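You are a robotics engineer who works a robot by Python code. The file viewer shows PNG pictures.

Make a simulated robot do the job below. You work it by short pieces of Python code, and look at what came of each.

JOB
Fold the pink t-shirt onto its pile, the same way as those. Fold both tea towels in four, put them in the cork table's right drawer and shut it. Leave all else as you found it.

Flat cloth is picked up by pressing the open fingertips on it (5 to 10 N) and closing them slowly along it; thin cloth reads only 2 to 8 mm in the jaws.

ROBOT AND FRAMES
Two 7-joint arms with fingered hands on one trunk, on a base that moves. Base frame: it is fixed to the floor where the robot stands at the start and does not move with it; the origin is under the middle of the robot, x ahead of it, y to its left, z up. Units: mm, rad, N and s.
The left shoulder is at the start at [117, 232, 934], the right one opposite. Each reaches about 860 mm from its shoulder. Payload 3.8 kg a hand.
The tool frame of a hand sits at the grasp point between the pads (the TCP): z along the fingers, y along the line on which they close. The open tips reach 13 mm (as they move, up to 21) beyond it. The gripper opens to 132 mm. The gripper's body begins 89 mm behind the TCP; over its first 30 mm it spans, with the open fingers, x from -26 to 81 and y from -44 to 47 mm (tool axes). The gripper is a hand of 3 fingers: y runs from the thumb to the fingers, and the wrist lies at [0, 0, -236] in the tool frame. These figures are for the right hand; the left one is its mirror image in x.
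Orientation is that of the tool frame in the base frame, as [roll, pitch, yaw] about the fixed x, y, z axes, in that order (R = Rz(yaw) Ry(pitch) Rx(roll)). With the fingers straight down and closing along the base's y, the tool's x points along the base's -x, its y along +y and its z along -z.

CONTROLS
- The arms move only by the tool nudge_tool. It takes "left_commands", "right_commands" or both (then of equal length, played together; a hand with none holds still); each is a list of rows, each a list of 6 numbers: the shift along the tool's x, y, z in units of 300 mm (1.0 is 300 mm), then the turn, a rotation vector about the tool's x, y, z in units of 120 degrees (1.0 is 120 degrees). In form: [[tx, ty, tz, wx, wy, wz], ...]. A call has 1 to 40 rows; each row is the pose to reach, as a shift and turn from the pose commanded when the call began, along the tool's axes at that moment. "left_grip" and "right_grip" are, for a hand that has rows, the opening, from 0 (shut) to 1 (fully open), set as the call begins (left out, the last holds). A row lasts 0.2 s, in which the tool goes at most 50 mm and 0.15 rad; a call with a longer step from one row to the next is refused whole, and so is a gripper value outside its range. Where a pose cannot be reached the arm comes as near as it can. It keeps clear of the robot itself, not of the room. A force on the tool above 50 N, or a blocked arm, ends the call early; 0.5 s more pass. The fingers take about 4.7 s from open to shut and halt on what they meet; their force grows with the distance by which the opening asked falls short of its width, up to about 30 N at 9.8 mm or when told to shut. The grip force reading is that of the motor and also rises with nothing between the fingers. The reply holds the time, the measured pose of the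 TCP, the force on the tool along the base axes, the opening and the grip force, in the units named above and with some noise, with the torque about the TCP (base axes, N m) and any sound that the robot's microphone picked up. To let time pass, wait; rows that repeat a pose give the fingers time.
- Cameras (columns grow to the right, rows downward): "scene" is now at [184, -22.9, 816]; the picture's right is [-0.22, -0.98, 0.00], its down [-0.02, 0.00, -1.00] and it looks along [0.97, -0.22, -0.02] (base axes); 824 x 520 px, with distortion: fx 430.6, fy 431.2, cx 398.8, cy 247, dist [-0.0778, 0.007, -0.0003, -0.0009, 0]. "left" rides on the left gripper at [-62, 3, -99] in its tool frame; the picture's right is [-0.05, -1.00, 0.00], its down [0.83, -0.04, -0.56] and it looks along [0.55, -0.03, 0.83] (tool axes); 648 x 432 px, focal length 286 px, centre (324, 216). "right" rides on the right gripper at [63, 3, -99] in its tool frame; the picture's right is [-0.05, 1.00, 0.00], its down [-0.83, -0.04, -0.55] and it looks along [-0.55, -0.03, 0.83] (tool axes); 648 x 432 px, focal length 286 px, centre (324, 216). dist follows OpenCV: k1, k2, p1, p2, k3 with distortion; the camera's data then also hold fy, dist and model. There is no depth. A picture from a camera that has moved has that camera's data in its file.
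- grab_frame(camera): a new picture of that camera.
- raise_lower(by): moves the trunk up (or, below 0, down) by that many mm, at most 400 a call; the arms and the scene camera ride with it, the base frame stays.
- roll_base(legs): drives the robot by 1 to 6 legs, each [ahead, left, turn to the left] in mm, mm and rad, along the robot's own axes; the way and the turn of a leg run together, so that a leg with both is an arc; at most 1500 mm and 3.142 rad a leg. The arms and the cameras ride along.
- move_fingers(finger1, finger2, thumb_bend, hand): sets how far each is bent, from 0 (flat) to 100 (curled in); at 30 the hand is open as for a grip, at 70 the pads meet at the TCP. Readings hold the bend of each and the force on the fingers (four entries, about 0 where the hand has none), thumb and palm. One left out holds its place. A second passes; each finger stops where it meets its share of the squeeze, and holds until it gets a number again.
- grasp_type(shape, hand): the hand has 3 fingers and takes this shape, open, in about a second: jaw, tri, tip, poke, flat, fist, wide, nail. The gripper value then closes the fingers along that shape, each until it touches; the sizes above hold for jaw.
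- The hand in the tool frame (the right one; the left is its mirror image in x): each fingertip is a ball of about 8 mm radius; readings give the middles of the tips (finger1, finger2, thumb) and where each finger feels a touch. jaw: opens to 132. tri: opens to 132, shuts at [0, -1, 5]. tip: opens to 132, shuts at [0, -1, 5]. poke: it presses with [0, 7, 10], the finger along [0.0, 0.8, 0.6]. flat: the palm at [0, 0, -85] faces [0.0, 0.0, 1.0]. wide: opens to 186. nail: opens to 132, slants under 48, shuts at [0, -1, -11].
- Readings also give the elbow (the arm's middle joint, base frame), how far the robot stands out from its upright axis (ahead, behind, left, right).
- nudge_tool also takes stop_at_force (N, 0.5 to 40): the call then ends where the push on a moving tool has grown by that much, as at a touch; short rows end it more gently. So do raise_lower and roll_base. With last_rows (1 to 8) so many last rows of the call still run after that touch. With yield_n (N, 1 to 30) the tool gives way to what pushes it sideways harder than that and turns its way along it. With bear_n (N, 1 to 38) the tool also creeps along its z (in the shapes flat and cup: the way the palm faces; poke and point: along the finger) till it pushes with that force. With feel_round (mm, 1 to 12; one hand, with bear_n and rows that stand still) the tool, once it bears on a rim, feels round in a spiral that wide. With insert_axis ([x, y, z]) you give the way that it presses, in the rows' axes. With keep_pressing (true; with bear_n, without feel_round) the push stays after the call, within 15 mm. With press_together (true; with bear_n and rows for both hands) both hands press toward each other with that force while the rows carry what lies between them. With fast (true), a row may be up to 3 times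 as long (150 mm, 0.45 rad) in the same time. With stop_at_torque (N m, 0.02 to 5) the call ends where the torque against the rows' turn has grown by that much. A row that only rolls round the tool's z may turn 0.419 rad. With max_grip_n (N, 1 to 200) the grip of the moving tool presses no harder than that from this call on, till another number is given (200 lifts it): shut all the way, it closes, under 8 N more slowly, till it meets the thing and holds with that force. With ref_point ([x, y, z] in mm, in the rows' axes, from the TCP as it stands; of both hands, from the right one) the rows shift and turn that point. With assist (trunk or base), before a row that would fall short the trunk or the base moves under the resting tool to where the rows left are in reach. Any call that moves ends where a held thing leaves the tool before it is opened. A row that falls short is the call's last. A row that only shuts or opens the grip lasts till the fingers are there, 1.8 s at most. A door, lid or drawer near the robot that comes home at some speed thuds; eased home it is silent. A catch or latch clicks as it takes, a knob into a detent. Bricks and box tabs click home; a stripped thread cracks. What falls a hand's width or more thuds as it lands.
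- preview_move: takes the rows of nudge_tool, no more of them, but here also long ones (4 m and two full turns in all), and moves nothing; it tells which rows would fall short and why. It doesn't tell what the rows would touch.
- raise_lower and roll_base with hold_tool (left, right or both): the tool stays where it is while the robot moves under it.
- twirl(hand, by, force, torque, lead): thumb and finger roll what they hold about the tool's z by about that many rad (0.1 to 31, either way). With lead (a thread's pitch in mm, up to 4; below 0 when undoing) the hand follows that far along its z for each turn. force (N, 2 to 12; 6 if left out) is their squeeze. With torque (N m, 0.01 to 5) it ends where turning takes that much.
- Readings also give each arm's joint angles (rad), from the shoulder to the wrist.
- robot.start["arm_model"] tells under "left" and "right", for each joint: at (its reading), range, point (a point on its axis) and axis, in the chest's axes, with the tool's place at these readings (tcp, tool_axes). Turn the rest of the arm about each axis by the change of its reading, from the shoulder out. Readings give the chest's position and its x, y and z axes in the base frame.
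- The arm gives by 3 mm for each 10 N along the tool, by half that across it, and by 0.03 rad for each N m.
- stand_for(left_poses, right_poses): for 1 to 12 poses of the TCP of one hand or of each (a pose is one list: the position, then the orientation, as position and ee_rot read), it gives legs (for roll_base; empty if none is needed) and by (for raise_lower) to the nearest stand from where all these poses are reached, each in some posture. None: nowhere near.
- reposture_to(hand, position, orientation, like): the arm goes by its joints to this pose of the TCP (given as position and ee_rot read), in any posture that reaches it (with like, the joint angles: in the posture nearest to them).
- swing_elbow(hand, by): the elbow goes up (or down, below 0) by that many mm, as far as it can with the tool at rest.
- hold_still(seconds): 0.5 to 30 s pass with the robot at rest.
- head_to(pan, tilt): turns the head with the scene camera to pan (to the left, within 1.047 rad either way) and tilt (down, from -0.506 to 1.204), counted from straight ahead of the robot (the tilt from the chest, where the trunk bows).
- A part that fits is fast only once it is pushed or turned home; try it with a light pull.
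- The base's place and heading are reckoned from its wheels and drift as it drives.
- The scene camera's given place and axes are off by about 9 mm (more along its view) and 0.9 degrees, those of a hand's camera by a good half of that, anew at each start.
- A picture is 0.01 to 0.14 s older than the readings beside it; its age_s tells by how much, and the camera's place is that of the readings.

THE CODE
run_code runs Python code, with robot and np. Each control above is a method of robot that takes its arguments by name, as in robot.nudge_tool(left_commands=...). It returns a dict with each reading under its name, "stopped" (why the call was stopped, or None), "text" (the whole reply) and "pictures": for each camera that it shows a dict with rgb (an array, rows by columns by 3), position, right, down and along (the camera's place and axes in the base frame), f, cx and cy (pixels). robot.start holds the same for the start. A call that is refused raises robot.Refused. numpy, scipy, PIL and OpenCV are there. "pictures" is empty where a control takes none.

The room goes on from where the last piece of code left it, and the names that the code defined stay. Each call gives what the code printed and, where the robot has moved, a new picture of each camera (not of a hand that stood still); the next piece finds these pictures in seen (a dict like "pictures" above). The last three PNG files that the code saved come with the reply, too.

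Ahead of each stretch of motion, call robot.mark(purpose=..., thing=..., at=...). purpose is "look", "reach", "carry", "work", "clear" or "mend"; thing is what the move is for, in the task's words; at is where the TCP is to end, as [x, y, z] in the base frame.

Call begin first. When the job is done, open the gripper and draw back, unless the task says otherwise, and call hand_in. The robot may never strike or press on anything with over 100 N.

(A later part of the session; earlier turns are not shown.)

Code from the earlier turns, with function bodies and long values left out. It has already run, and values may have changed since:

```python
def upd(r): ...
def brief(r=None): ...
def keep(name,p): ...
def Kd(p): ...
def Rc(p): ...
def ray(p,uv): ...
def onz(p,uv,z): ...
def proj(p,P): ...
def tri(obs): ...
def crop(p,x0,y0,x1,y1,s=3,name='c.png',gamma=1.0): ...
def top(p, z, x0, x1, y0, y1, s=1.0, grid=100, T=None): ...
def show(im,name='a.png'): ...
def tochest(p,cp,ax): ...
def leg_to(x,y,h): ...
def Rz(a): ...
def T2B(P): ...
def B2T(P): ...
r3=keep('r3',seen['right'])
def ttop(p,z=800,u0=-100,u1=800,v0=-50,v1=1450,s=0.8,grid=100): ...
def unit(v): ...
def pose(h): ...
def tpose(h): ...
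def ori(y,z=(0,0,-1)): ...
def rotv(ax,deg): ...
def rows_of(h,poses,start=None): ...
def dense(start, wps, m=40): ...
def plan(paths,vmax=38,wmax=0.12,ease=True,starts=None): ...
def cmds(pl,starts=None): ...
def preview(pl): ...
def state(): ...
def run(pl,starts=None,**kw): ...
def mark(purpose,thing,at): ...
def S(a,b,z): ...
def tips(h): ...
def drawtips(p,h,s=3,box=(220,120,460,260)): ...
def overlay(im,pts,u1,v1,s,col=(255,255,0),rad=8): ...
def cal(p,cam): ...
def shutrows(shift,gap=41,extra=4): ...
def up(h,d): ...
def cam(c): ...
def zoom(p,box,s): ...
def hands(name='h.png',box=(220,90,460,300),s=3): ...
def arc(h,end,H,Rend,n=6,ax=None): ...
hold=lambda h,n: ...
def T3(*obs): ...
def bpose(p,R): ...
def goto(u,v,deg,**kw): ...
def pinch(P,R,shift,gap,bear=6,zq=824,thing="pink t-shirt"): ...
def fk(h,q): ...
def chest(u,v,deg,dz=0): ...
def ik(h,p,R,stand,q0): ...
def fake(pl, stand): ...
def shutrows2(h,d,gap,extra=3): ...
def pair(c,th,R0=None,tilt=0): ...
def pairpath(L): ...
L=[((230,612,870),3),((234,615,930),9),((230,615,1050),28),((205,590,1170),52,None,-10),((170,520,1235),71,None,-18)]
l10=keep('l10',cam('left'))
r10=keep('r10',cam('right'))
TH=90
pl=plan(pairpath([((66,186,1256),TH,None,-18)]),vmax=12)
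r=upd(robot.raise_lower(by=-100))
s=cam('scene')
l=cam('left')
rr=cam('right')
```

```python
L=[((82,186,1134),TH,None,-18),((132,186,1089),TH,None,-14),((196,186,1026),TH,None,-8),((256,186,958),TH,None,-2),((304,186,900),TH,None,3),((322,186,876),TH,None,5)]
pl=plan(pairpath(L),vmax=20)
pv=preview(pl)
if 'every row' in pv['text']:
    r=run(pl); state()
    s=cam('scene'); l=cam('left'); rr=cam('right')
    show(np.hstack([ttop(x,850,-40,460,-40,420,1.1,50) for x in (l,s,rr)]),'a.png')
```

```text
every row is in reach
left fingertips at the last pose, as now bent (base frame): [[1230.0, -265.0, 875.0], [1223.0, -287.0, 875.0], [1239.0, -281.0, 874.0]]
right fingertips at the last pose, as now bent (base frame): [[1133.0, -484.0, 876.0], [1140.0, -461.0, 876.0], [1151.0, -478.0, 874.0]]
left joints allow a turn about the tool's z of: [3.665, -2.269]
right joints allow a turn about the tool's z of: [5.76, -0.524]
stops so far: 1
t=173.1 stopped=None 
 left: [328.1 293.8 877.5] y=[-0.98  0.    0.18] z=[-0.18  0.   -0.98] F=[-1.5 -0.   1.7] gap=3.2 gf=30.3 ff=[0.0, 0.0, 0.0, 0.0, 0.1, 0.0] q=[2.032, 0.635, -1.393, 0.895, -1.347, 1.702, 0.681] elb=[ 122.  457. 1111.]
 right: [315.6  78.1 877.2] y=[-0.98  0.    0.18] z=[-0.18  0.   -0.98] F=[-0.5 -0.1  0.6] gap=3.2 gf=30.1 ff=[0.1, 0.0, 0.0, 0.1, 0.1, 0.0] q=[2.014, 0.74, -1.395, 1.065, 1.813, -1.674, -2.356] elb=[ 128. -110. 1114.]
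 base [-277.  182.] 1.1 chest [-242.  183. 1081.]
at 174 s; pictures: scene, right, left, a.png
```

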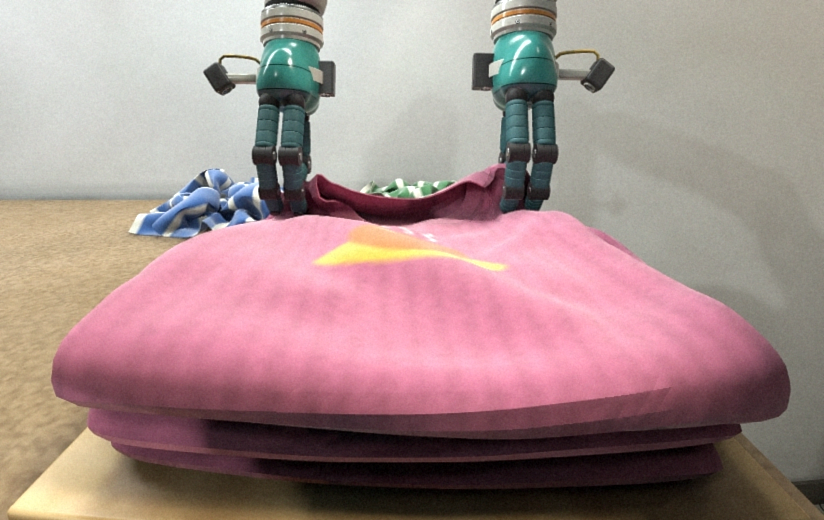

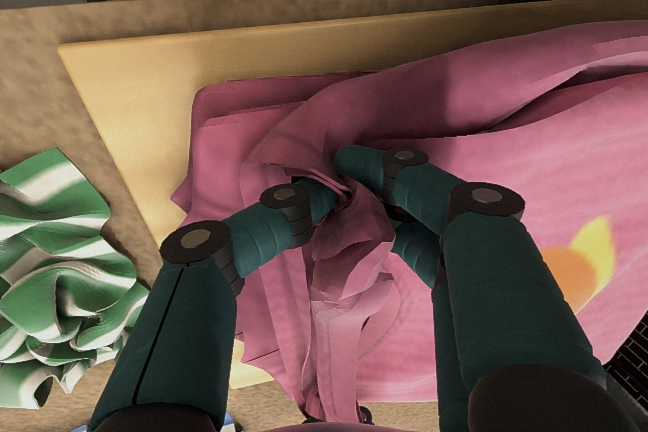

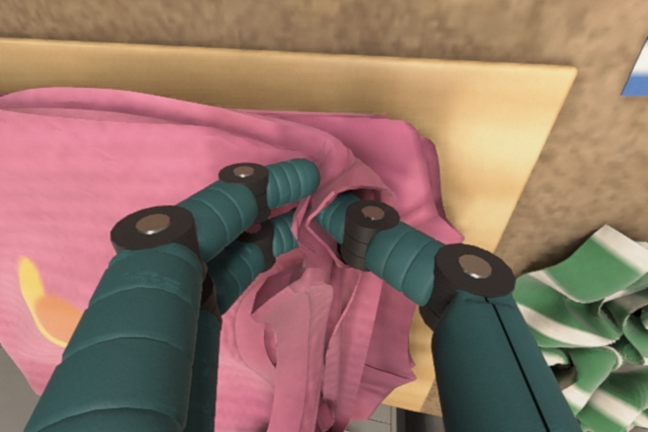

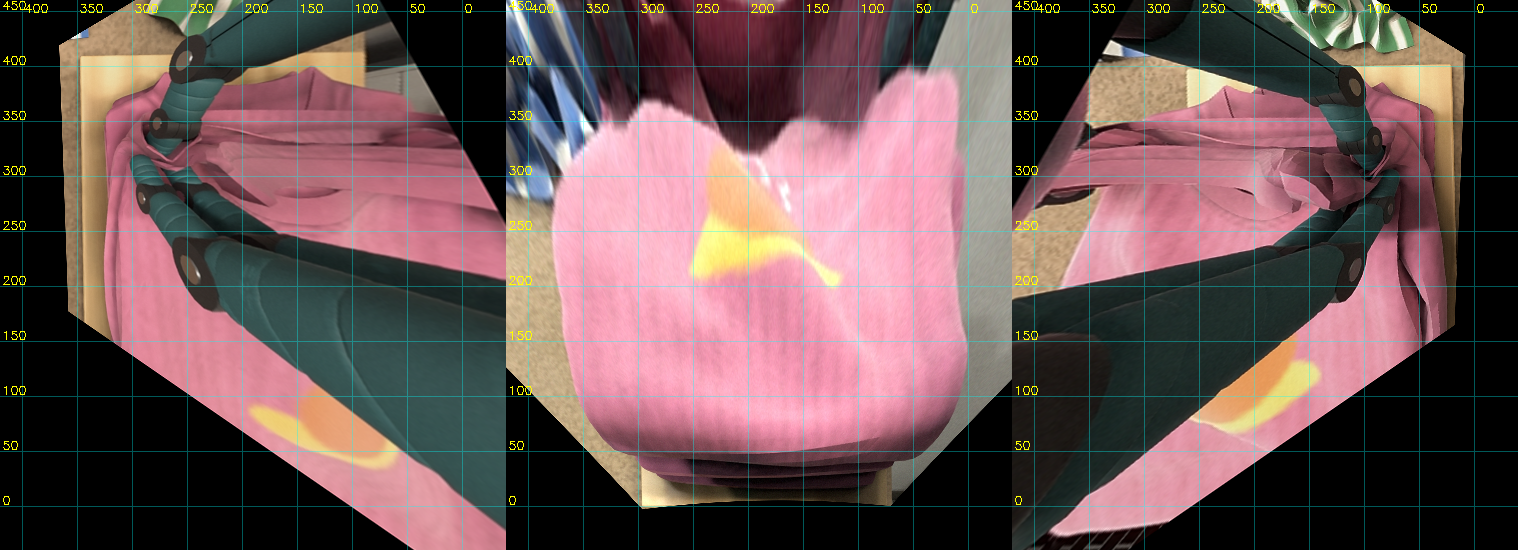

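```python
r=run(plan(pairpath([((336,186,878),TH,None,8)]),vmax=6)); state()
mark("clear","pink t-shirt",[400,294,950])
pl=plan(pairpath([((352,186,884),TH,None,6),((385,186,892),TH,None,0),((405,186,915),TH,None,-6),((370,186,975),TH,None,-6)]),vmax=14)
pl={h:hold(h,3)+v for h,v in pl.items()}
pv=preview(pl)
if 'every row' in pv['text']:
    r=run(pl,left_grip=0.3,right_grip=0.3); state()
    s=cam('scene'); l=cam('left'); rr=cam('right')
    show(np.hstack([ttop(x,862,-40,460,-40,420,1.4,50) for x in (l,rr)]),'a.png')
```

```text
left joints allow a turn about the tool's z of: [3.491, -2.443]
right joints allow a turn about the tool's z of: [5.585, -0.524]
stops so far: 1
t=179.3 stopped=None 
 left: [342.6 294.5 878.1] y=[-0.97 -0.    0.24] z=[-0.24 -0.01 -0.97] F=[-1.5 -0.2  0.4] gap=3.2 gf=30.1 ff=[0.0, 0.0, 0.0, 0.1, 0.0, 0.1] q=[2.049, 0.501, -1.401, 0.579, -1.335, 1.778, 0.517] elb=[ 125.  413. 1105.]
 right: [330.3  76.6 878.3] y=[-0.97  0.    0.25] z=[-0.25 -0.   -0.97] F=[-0.6  0.3  0.1] gap=3.2 gf=30.0 ff=[0.0, 0.0, 0.0, 0.0, 0.0, 0.0] q=[2.025, 0.63, -1.395, 0.808, 1.829, -1.759, -2.494] elb=[ 132.  -75. 1108.]
 base [-277.  182.] 1.1 chest [-241.  183. 1081.]
left hand would fall short: row 8, 9, 10, 11 (row 8: the arm is stretched; short by 15.0 mm and 0.035 rad; another posture of the arm reaches the last pose; with assist the robot looks for a place from which the rows are in reach)
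left fingertips at the last pose, as now bent (base frame): [[1276.0, -282.0, 970.0], [1268.0, -304.0, 970.0], [1285.0, -298.0, 972.0]]
right fingertips at the last pose, as now bent (base frame): [[1178.0, -502.0, 971.0], [1184.0, -478.0, 970.0], [1195.0, -496.0, 972.0]]
at 180 s; pictures: scene, right, left
```

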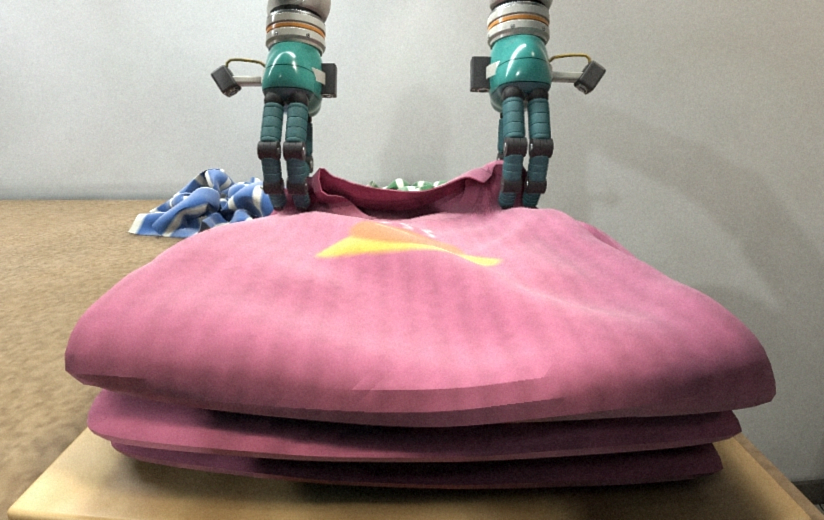

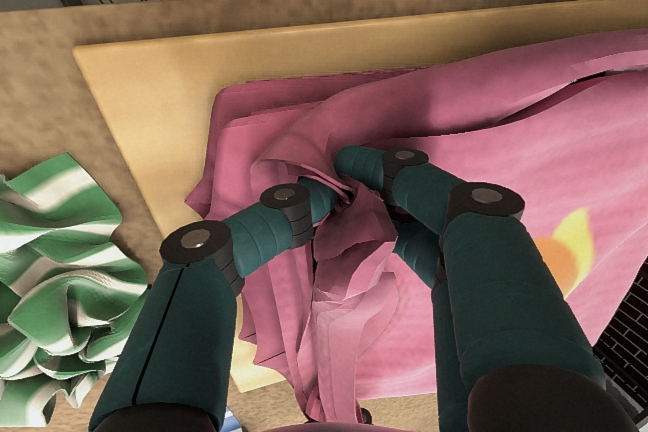

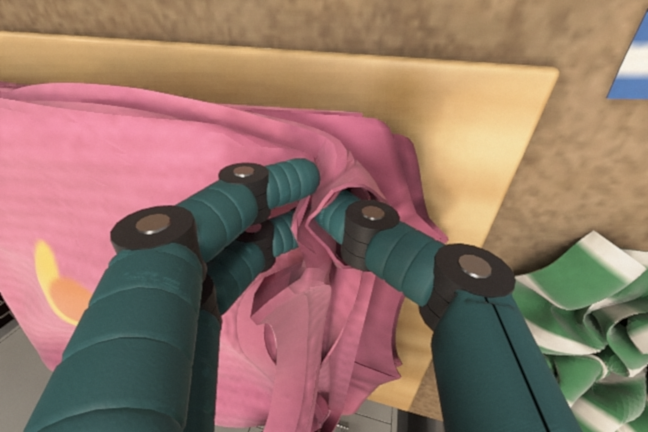

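```python
pl=plan(pairpath([((352,186,883),TH,None,2),((385,186,888),TH,None,-10),((405,186,908),TH,None,-16),((360,186,975),TH,None,-10)]),vmax=14,wmax=0.08)
pl={h:hold(h,3)+v for h,v in pl.items()}
pv=preview(pl)
if 'every row' in pv['text']:
    r=run(pl,left_grip=0.3,right_grip=0.3); state()
    s=cam('scene'); l=cam('left'); rr=cam('right')
    show(np.hstack([ttop(x,862,-40,460,-40,420,1.4,50) for x in (l,rr)]),'a.png')
```

```text
every row is in reach
left fingertips at the last pose, as now bent (base frame): [[1267.0, -278.0, 969.0], [1259.0, -301.0, 969.0], [1275.0, -294.0, 972.0]]
right fingertips at the last pose, as now bent (base frame): [[1169.0, -498.0, 970.0], [1175.0, -475.0, 969.0], [1186.0, -492.0, 972.0]]
left joints allow a turn about the tool's z of: [3.665, -2.269]
right joints allow a turn about the tool's z of: [5.411, -0.698]
stops so far: 1
t=184.5 stopped=None 
 left: [367.1 294.6 974.4] y=[-1.    0.   -0.06] z=[ 0.06  0.   -1.  ] F=[-0.4 -0.1  0. ] gap=39.8 gf=0.1 ff=[0.0, 0.0, 0.0, 0.0, 0.1, 0.0] q=[2.189, 0.714, -1.379, 0.967, -1.419, 1.655, 0.716] elb=[ 113.  467. 1166.]
 right: [355.   77.1 974.7] y=[-1.   -0.   -0.07] z=[ 0.07  0.   -1.  ] F=[ 0.3  0.  -0.1] gap=39.1 gf=0.1 ff=[0.0, 0.1, 0.0, 0.0, 0.0, 0.0] q=[2.168, 0.81, -1.36, 1.126, 1.719, -1.649, -2.327] elb=[ 117. -120. 1167.]
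 base [-277.  182.] 1.1 chest [-241.  183. 1080.]
at 184 s; pictures: scene, right, left, a.png
```

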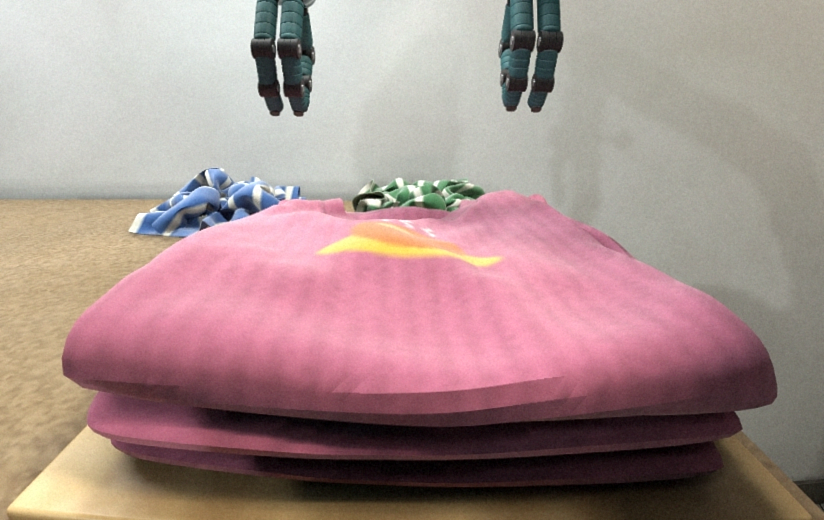

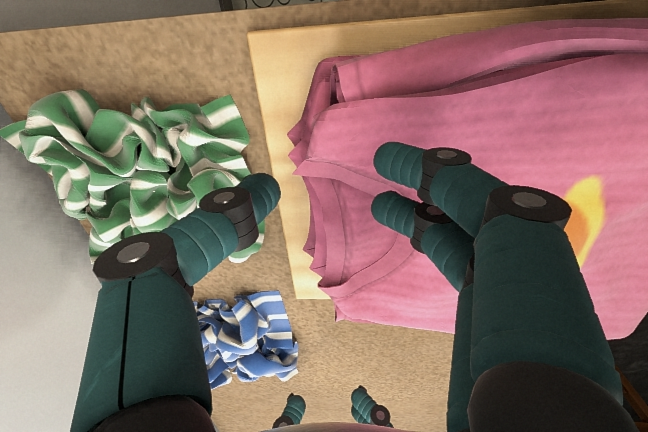

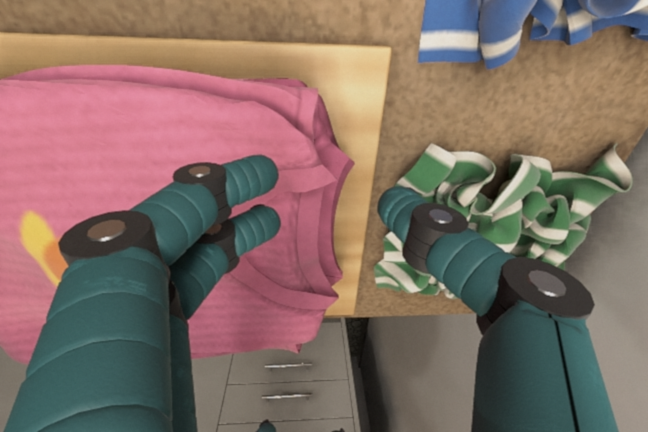

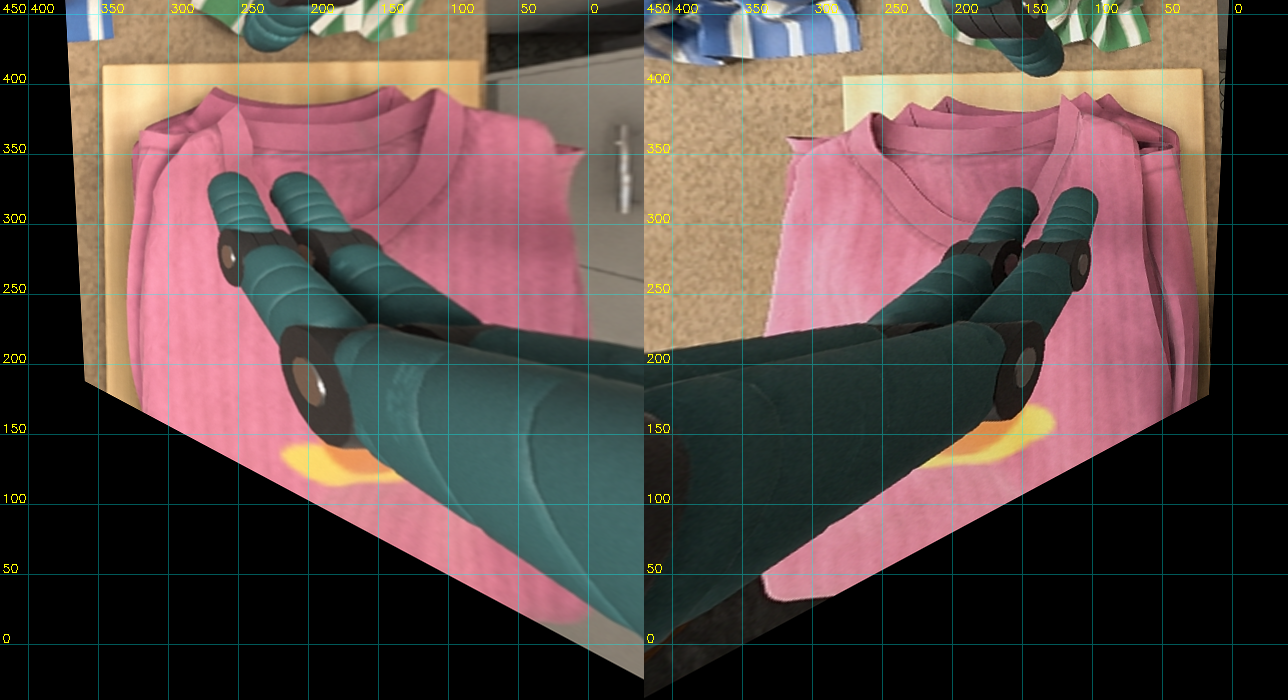

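```python
l12=keep('l12',l); r12=keep('r12',rr); s12=keep('s12',s)
print('print R tip',T3((s,(502,260)),(rr,(597,176))),'print L tip',T3((s,(319,252)),(l,(27,211))))
show(np.hstack([ttop(l10,815,400,720,300,620,2.2,50),ttop(r3 if False else cal(r3,'right'),815,400,720,300,620,2.2,50)]),'a.png')
crop(l10,405,20,555,180,7,'b.png')
crop(r12,0,75,290,280,5,'c.png')
```

```text
print R tip (array([161. , 126.8, 868.4]), [3.0, 3.0]) print L tip (array([150.7, 232.8, 878. ]), [2.8, 2.8])
at 184 s; pictures: a.png, b.png, c.png
```

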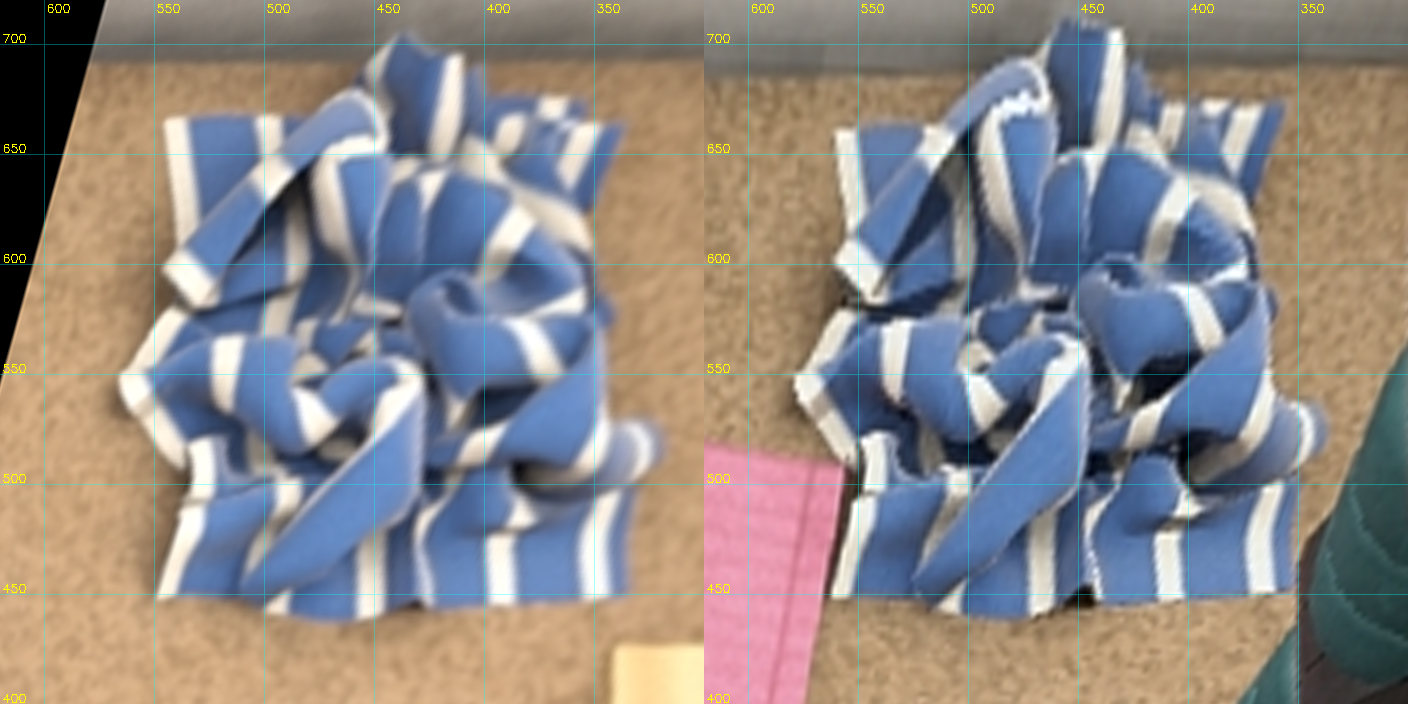

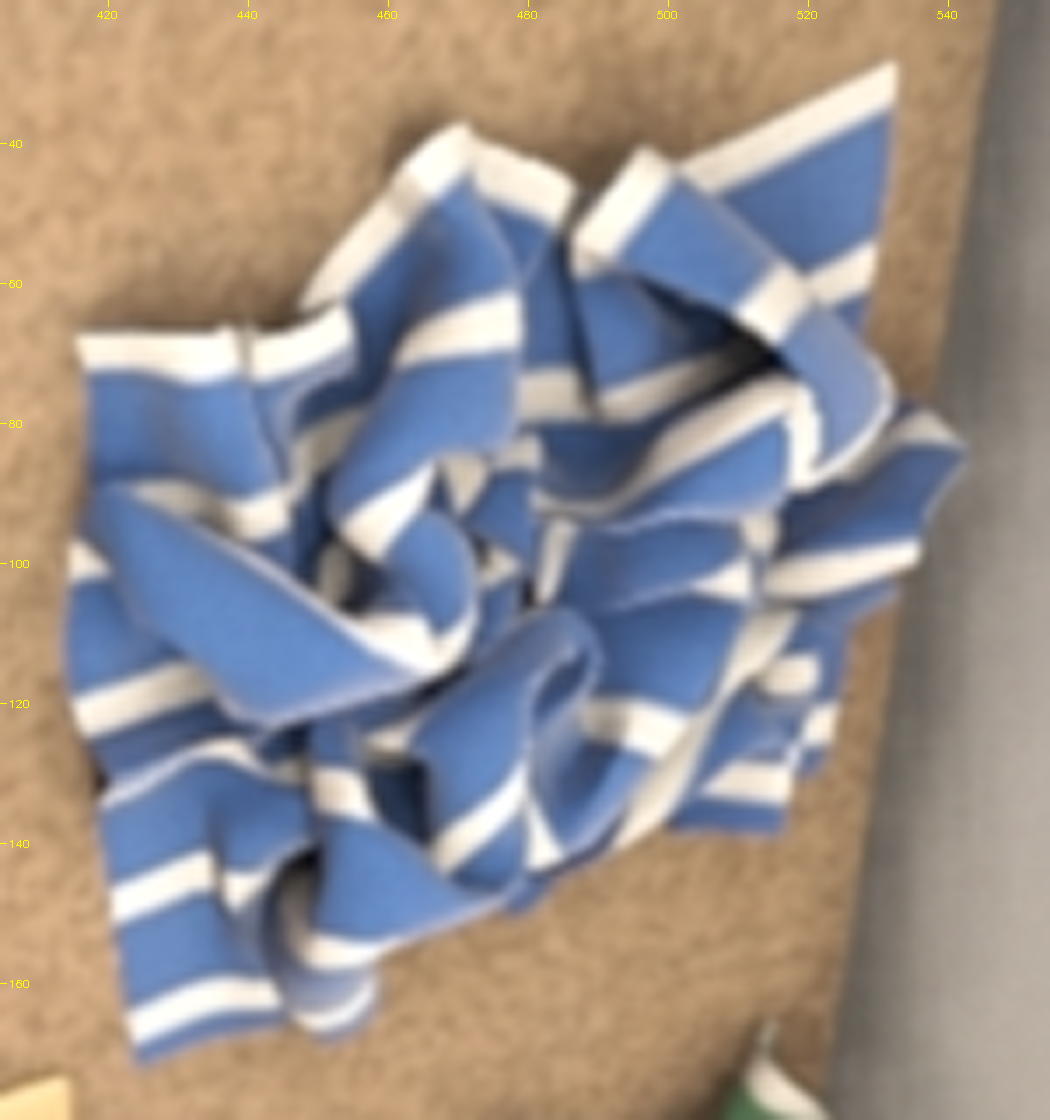

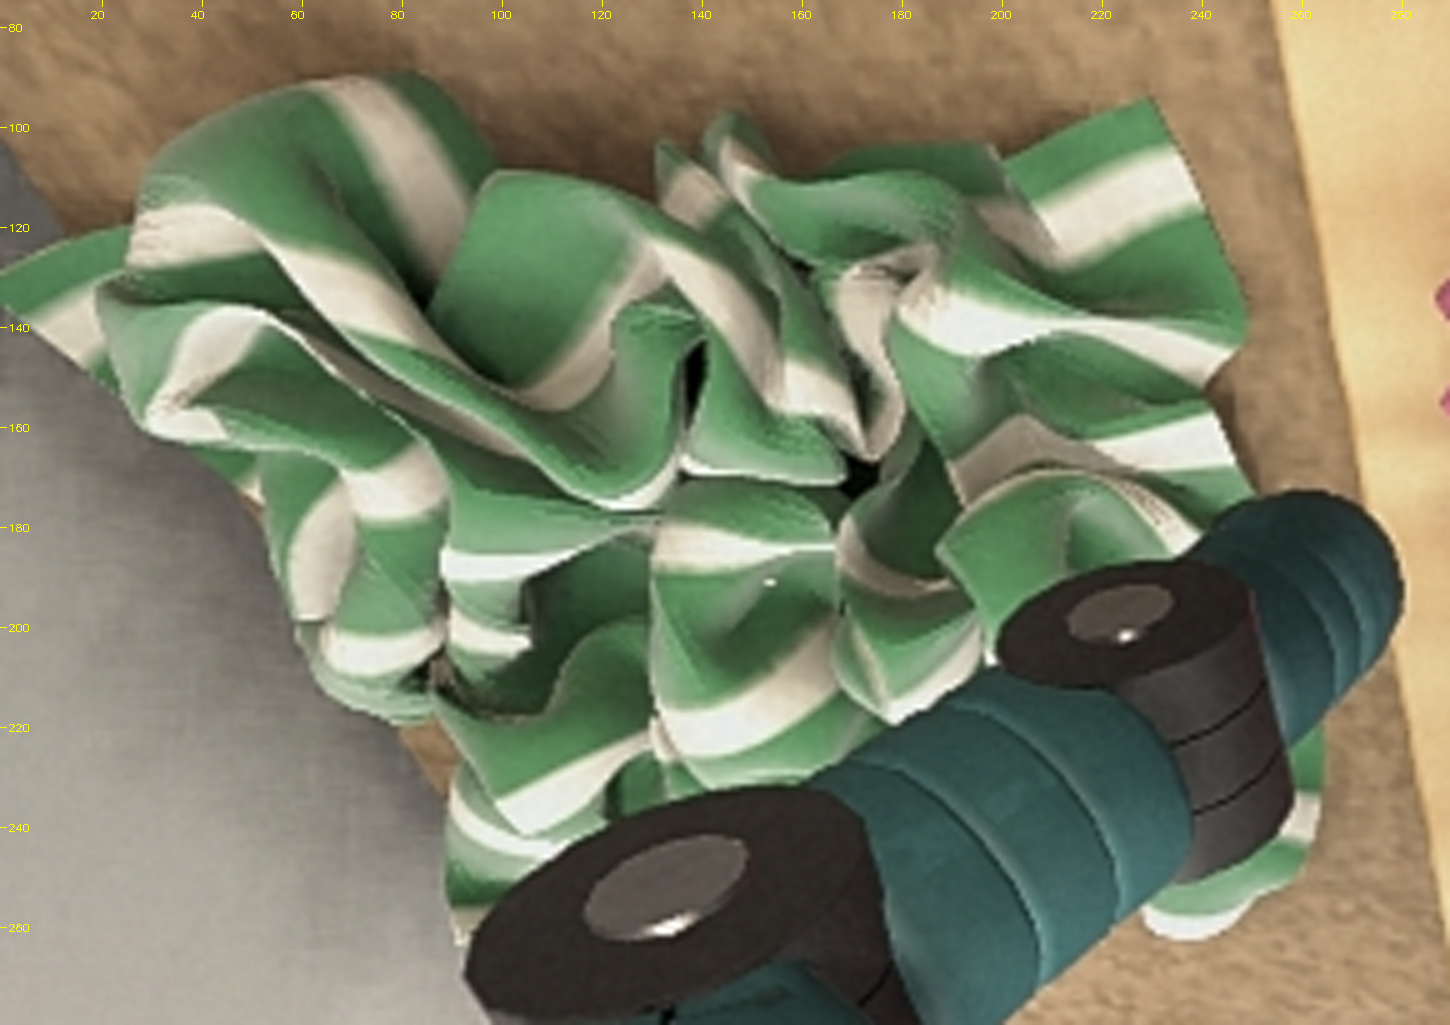

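```python
mark("reach","blue tea towel",[462,535,816])
r=goto(-203,440,0); print(r['stopped']); state()
Rm_=ori((-1,0))
if not r['stopped']:
    pl=plan({'left':[(np.array([458,535,885.]),Rm_)],'right':[(np.array([458,355,885.]),Rm_)]},vmax=25)
    pv=preview(pl)
    if 'every row' in pv['text']:
        r=run(pl,left_grip=0.2,right_grip=0.2); state()
        s=cam('scene'); l=cam('left'); rr=cam('right'); tp=np.r_[B2T(tips('left')),B2T(tips('right'))]
        show(np.hstack([overlay(ttop(l,805,380,580,460,660,3,20),tp,580,660,3),overlay(ttop(rr,805,380,580,240,440,3,20),tp,580,440,3)]),'a.png')
```

```text
leg [ 7.6640e+01  2.5752e+02 -2.0000e-02]
None
t=187.5 stopped=None 
 left: [443.5 544.4 974.1] y=[-1.    0.02 -0.06] z=[ 0.06  0.   -1.  ] F=[-0.4  0.1 -0.1] gap=39.8 gf=0.0 ff=[0.0, 0.0, 0.1, 0.0, 0.0, 0.0] q=[2.187, 0.716, -1.379, 0.969, -1.421, 1.653, 0.717] elb=[ 192.  722. 1166.]
 right: [428.1 327.5 974.3] y=[-1.    0.01 -0.07] z=[ 0.07  0.   -1.  ] F=[0.2 0.1 0. ] gap=39.1 gf=0.2 ff=[0.1, 0.1, 0.0, 0.1, 0.1, 0.0] q=[2.168, 0.81, -1.36, 1.126, 1.719, -1.649, -2.325] elb=[ 187.  134. 1167.]
 base [-206.  444.] -0.1 chest [-166.  442. 1080.]
every row is in reach
left fingertips at the last pose, as now bent (base frame): [[1424.0, -81.0, 880.0], [1415.0, -103.0, 880.0], [1472.0, -112.0, 881.0]]
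right fingertips at the last pose, as now bent (base frame): [[1350.0, -271.0, 881.0], [1359.0, -248.0, 881.0], [1407.0, -280.0, 882.0]]
left joints allow a turn about the tool's z of: [3.665, -2.269]
right joints allow a turn about the tool's z of: [5.585, -0.524]
stops so far: 1
t=189.5 stopped=None 
 left: [457.5 535.7 884.8] y=[-1. -0. -0.] z=[ 0.  0. -1.] F=[-0.4 -0.1  0.2] gap=26.9 gf=0.1 ff=[0.1, 0.1, 0.0, 0.1, 0.0, 0.0] q=[2.066, 0.585, -1.408, 0.792, -1.443, 1.574, 0.651] elb=[ 202.  692. 1117.]
 right: [458.1 355.8 884.9] y=[-1.  0. -0.] z=[ 0.  0. -1.] F=[ 0.  -0.1  0. ] gap=25.3 gf=0.2 ff=[0.0, 0.0, 0.0, 0.0, 0.0, 0.0] q=[2.054, 0.581, -1.37, 0.792, 1.667, -1.587, -2.478] elb=[ 205.  197. 1113.]
 base [-206.  444.] -0.1 chest [-166.  442. 1080.]
at 190 s; pictures: scene, right, left, a.png
```

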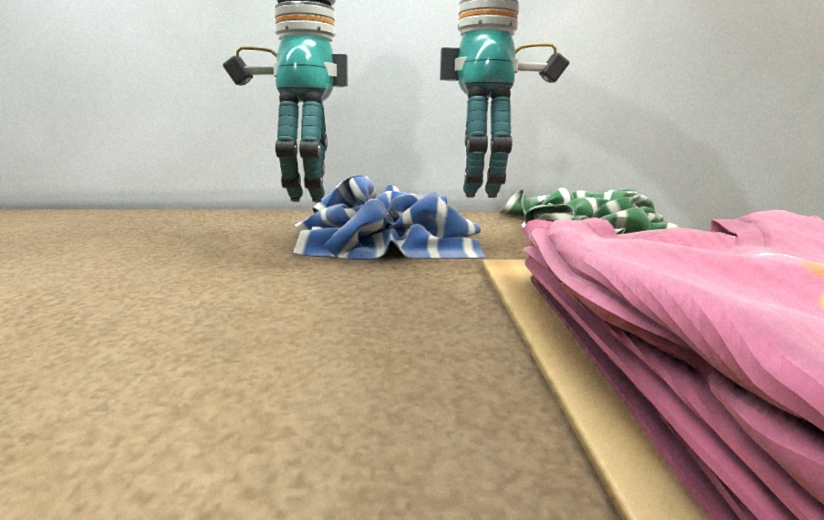

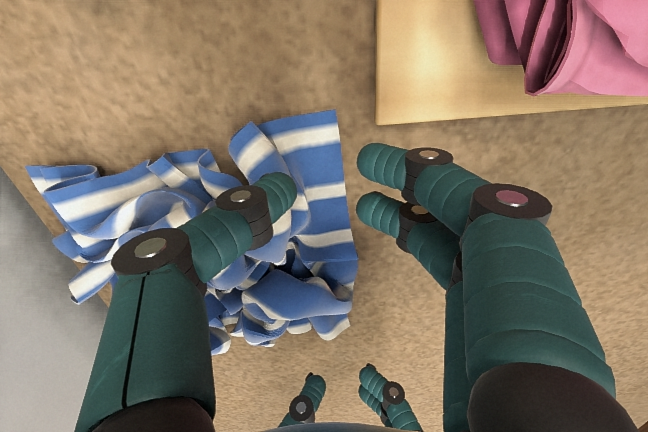

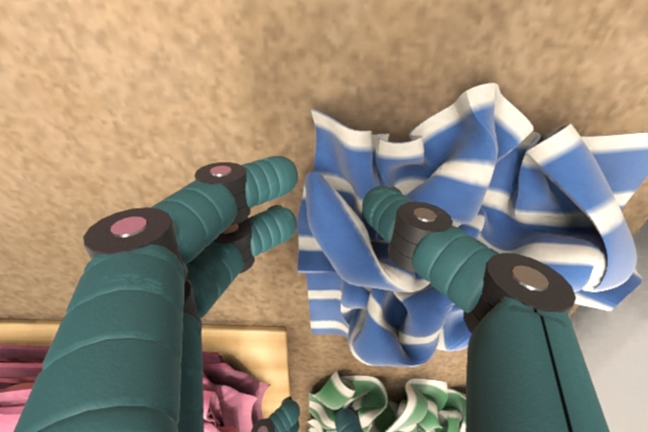

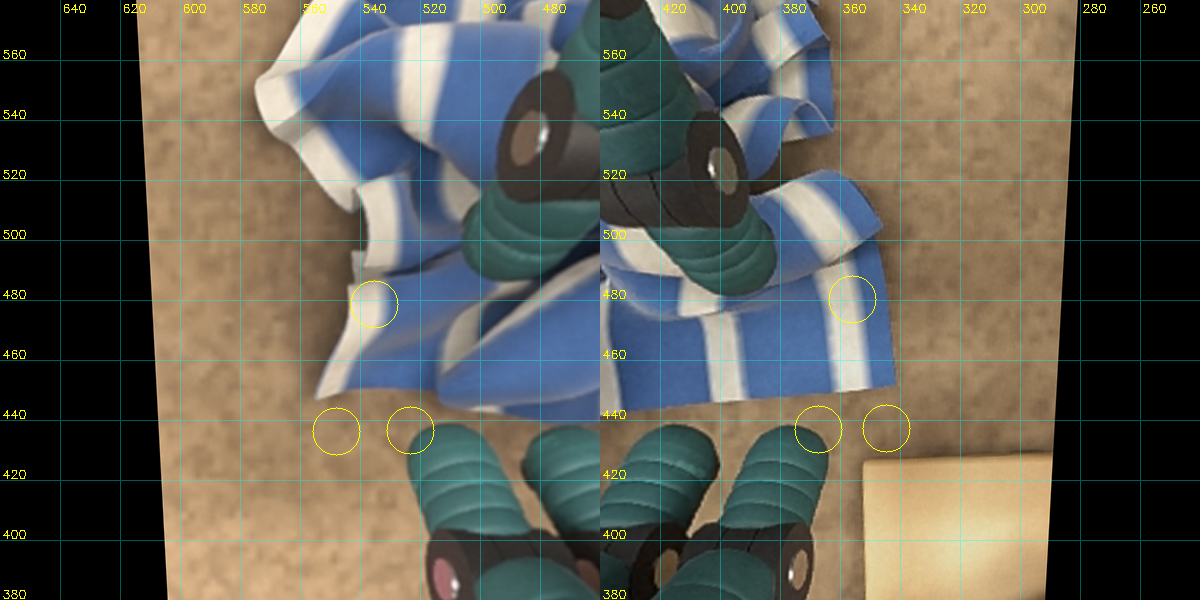

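```python
pinch({'left':(461,533,822),'right':(462,361,822)},{'left':Rm_,'right':Rm_},{'left':-8,'right':-8},27,bear=6)
mark("work","blue tea towel",[300,600,1100])
pl=plan({'left':[up('left',(-6,4,40))],'right':[up('right',(-6,0,40))]},vmax=12)
r=run(pl); state(); hands()
```

```text
left joints allow a turn about the tool's z of: [3.491, -2.269]
right joints allow a turn about the tool's z of: [5.585, -0.349]
stops so far: 1
t=193.2 stopped=None 
 left: [461.3 533.1 822. ] y=[-1.   -0.   -0.01] z=[ 0.01  0.   -1.  ] F=[-1.3  0.7  6.2] gap=26.5 gf=0.0 ff=[0.1, 0.0, 0.0, 0.1, 0.0, 0.0] q=[1.977, 0.536, -1.431, 0.75, -1.477, 1.473, 0.637] elb=[ 204.  684. 1083.]
 right: [461.9 359.8 812.9] y=[-1. -0. -0.] z=[ 0. -0. -1.] F=[-0.2  0.3  3.6] gap=26.5 gf=0.0 ff=[0.0, 0.0, 0.1, 0.1, 0.1, 0.0] q=[1.962, 0.508, -1.415, 0.716, 1.648, -1.473, -2.517] elb=[ 206.  211. 1076.]
 base [-206.  444.] -0.1 chest [-166.  443. 1080.]
t=195.3 stopped=None 
 left: [468.1 532.1 820.5] y=[-1. -0.  0.] z=[-0.  0. -1.] F=[-2.7 -0.3  7.4] gap=0.0 gf=29.9 ff=[0.0, 0.0, 0.0, 0.1, 0.0, 0.0] q=[1.983, 0.485, -1.429, 0.642, -1.473, 1.484, 0.578] elb=[ 204.  668. 1080.]
 right: [470.2 359.9 811.2] y=[-1. -0. -0.] z=[ 0. -0. -1.] F=[1.3 0.3 2.3] gap=1.4 gf=30.5 ff=[0.0, 0.1, 0.0, 0.0, 0.1, 0.1] q=[1.967, 0.456, -1.412, 0.599, 1.646, -1.48, -2.581] elb=[ 205.  227. 1073.]
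 base [-206.  444.] -0.1 chest [-166.  442. 1080.]
[[[-11.8, 3.9, 4.2], [11.6, 5.3, 4.7], [-0.6, -6.8, 4.4]], [[12.1, -1.2, 3.6], [-12.2, 0.1, 4.0], [0.1, -9.3, 1.9]]]
left joints allow a turn about the tool's z of: [3.491, -2.443]
right joints allow a turn about the tool's z of: [5.585, -0.349]
stops so far: 1
t=197.5 stopped=None 
 left: [463.7 536.8 858.2] y=[-1. -0. -0.] z=[ 0.  0. -1.] F=[-0.6 -0.1  0. ] gap=0.0 gf=29.5 ff=[0.0, 0.0, 0.0, 0.0, 0.0, 0.0] q=[2.03, 0.552, -1.415, 0.738, -1.459, 1.534, 0.62] elb=[ 204.  685. 1102.]
 right: [463.8 359.7 850.3] y=[-1. -0.  0.] z=[-0.   -0.01 -1.  ] F=[ 0.   0.  -0.3] gap=1.4 gf=29.8 ff=[0.0, 0.0, 0.0, 0.0, 0.1, 0.1] q=[2.012, 0.52, -1.384, 0.709, 1.648, -1.543, -2.522] elb=[ 206.  210. 1094.]
 base [-206.  444.] -0.1 chest [-166.  443. 1080.]
at 197 s; pictures: scene, right, left, h.png
```

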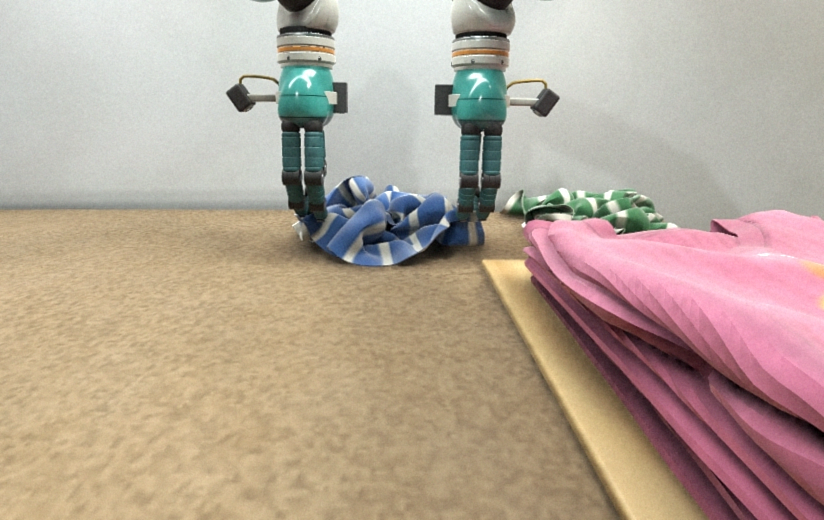

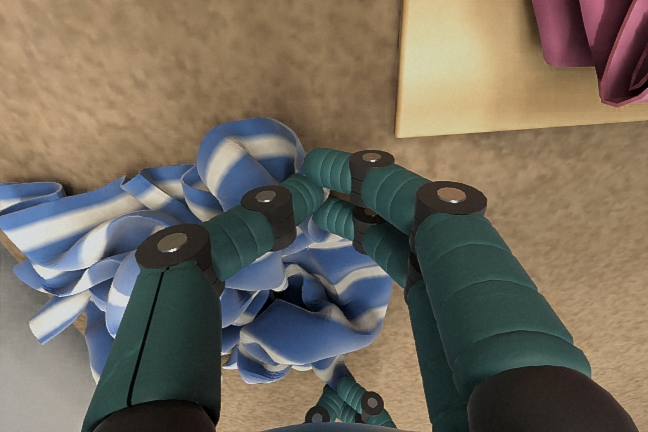

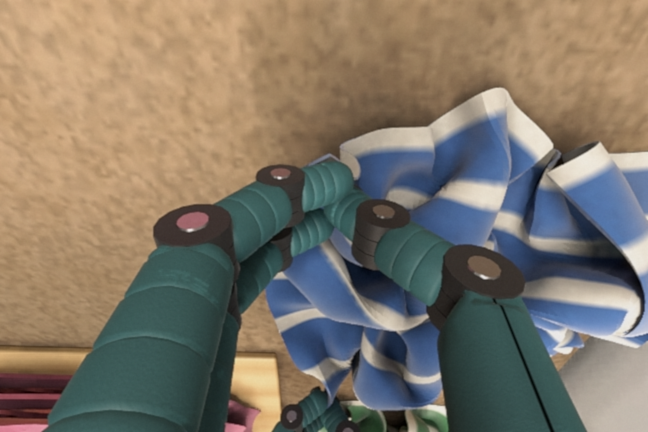

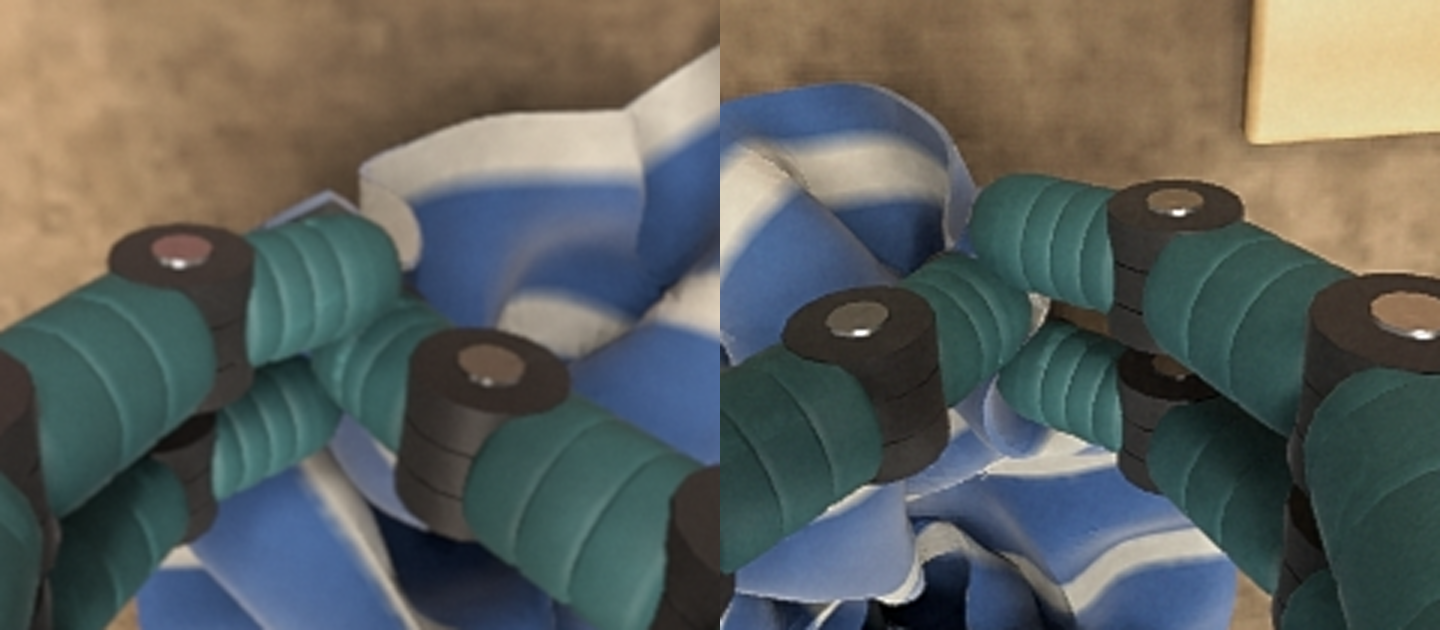

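```python
Rk=rotv((0,1,0),-12)@Rm_
pl=plan({'left':[(np.array([440,610,930.]),Rm_),(np.array([350,670,1040.]),rotv((0,1,0),-6)@Rm_),(np.array([260,690,1120.]),Rk)],
         'right':[(np.array([440,410,930.]),Rm_),(np.array([350,455,1040.]),rotv((0,1,0),-6)@Rm_),(np.array([260,470,1120.]),Rk)]},vmax=24)
pv=preview(pl)
if 'every row' in pv['text']:
    r=run(pl); 
    if not r['stopped']: r=upd(robot.raise_lower(by=100))
    state()
```

```text
every row is in reach
left fingertips at the last pose, as now bent (base frame): [[1325.0, 126.0, 1117.0], [1311.0, 105.0, 1114.0], [1326.0, 112.0, 1117.0]]
right fingertips at the last pose, as now bent (base frame): [[1234.0, -103.0, 1116.0], [1242.0, -80.0, 1115.0], [1246.0, -95.0, 1119.0]]
left joints allow a turn about the tool's z of: [4.014, -2.094]
right joints allow a turn about the tool's z of: [4.887, -1.222]
stops so far: 1
t=204.2 stopped=None 
 left: [ 263.9  690.9 1217. ] y=[-0.98  0.   -0.2 ] z=[ 0.2  -0.01 -0.98] F=[ 0.1 -0.5  0.1] gap=0.0 gf=29.9 ff=[0.1, 0.0, 0.0, 0.1, 0.0, 0.0] q=[1.777, 1.203, -0.908, 1.637, -1.393, 1.93, 0.887] elb=[  45.  889. 1302.]
 right: [ 262.2  470.1 1216. ] y=[-0.98  0.   -0.21] z=[ 0.21  0.   -0.98] F=[ 0.   0.4 -1.1] gap=1.4 gf=29.9 ff=[0.0, 0.0, 0.1, 0.0, 0.1, 0.1] q=[1.948, 0.461, -0.859, 1.302, 1.517, -2.005, -1.874] elb=[ 129.  221. 1303.]
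 base [-206.  444.] -0.1 chest [-220.  443. 1182.]
at 204 s; pictures: scene, right, left
```

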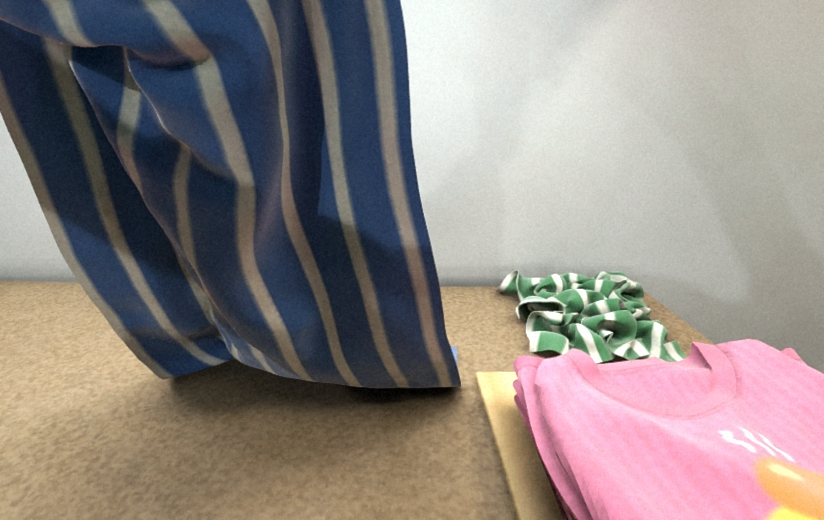

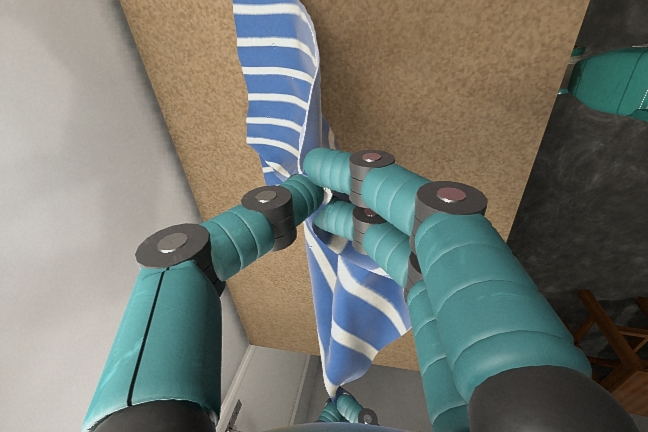

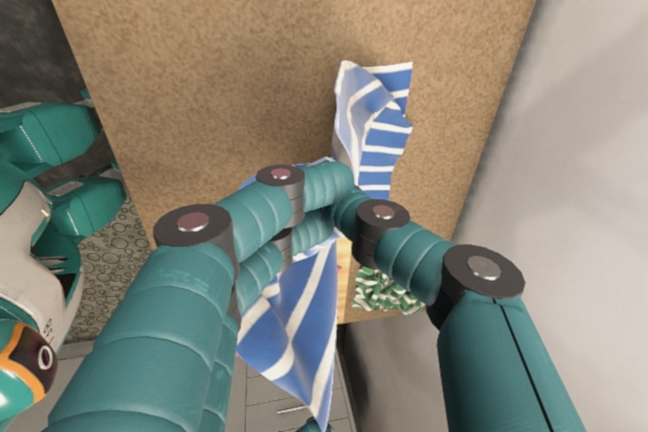

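```python
s=cam('scene'); l=cam('left'); rr=cam('right')
show(np.hstack([ttop(l,803,250,600,330,780,1.6,50),ttop(rr,803,250,600,330,780,1.6,50)]),'a.png')
print(B2T(onz(s,[(163,378),(460,387),(457,347)],803)).round(), B2T(onz(l,[(412,63),(343,61)],803)).round())
```

```text
[[415. 711. 803.]
 [405. 379. 803.]
 [489. 371. 803.]] [[500. 703. 803.]
 [377. 703. 803.]]
at 206 s; pictures: a.png
```

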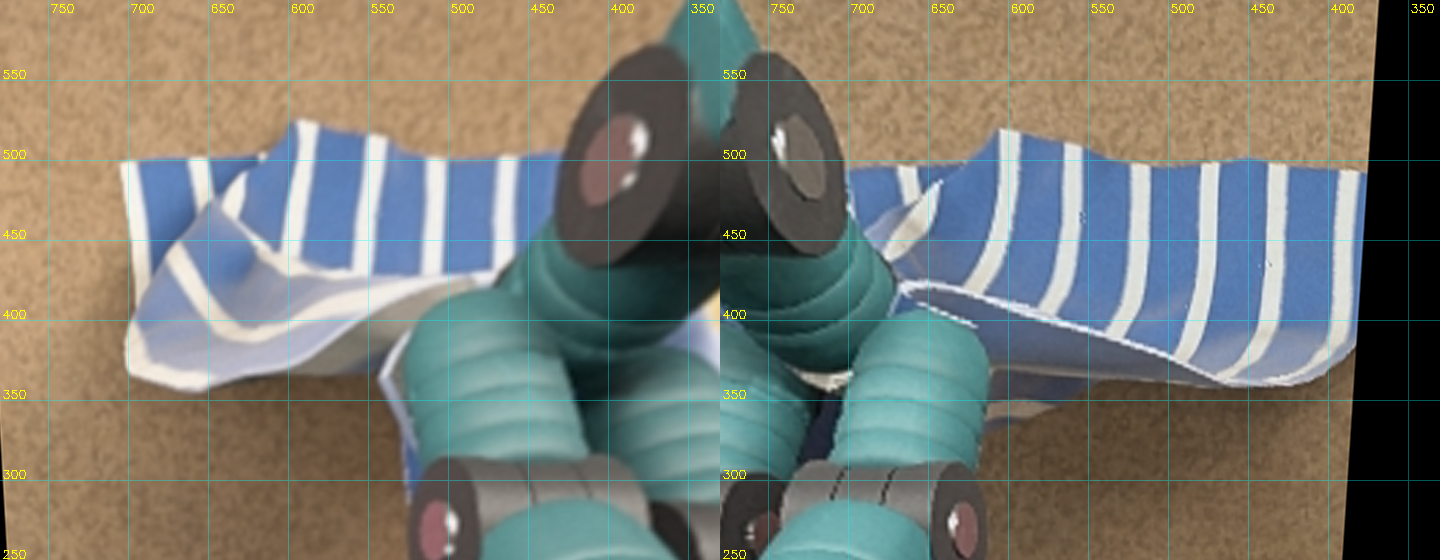

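```python
Rh=rotv((0,1,0),-50)@Rm_
pl=plan({'left':[(np.array([245,722,1290.]),rotv((0,1,0),-32)@Rm_),(np.array([225,728,1385.]),Rh)],
         'right':[(np.array([245,432,1290.]),rotv((0,1,0),-32)@Rm_),(np.array([225,420,1385.]),Rh)]},vmax=24,wmax=0.09)
pv=preview(pl)
if 'every row' in pv['text']:
    r=run(pl); state()
    s=cam('scene'); l=cam('left'); rr=cam('right')
```

```text
every row is in reach
left fingertips at the last pose, as now bent (base frame): [[1301.0, 174.0, 1387.0], [1291.0, 153.0, 1380.0], [1302.0, 161.0, 1390.0]]
right fingertips at the last pose, as now bent (base frame): [[1182.0, -136.0, 1387.0], [1191.0, -114.0, 1385.0], [1191.0, -127.0, 1394.0]]
left joints allow a turn about the tool's z of: [3.84, -2.094]
right joints allow a turn about the tool's z of: [4.712, -1.222]
stops so far: 1
t=208.9 stopped=None 
 left: [ 221.7  728.3 1388.2] y=[-0.64 -0.   -0.77] z=[ 0.77  0.   -0.64] F=[-0.1 -0.3 -0.1] gap=0.0 gf=30.0 ff=[0.0, 0.1, 0.0, 0.0, 0.1, 0.0] q=[2.037, 1.536, -0.833, 1.927, -1.539, 1.723, 0.895] elb=[ -57.  939. 1349.]
 right: [ 222.   419.5 1387.9] y=[-0.64 -0.   -0.77] z=[ 0.77  0.   -0.64] F=[ 0.1  0.3 -0.5] gap=1.4 gf=29.9 ff=[0.1, 0.1, 0.0, 0.1, 0.0, 0.0] q=[2.41, 0.853, -1.15, 1.728, 1.524, -1.766, -1.749] elb=[  33.  136. 1441.]
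 base [-206.  444.] -0.1 chest [-221.  442. 1182.]
at 210 s; pictures: scene, right, left
```

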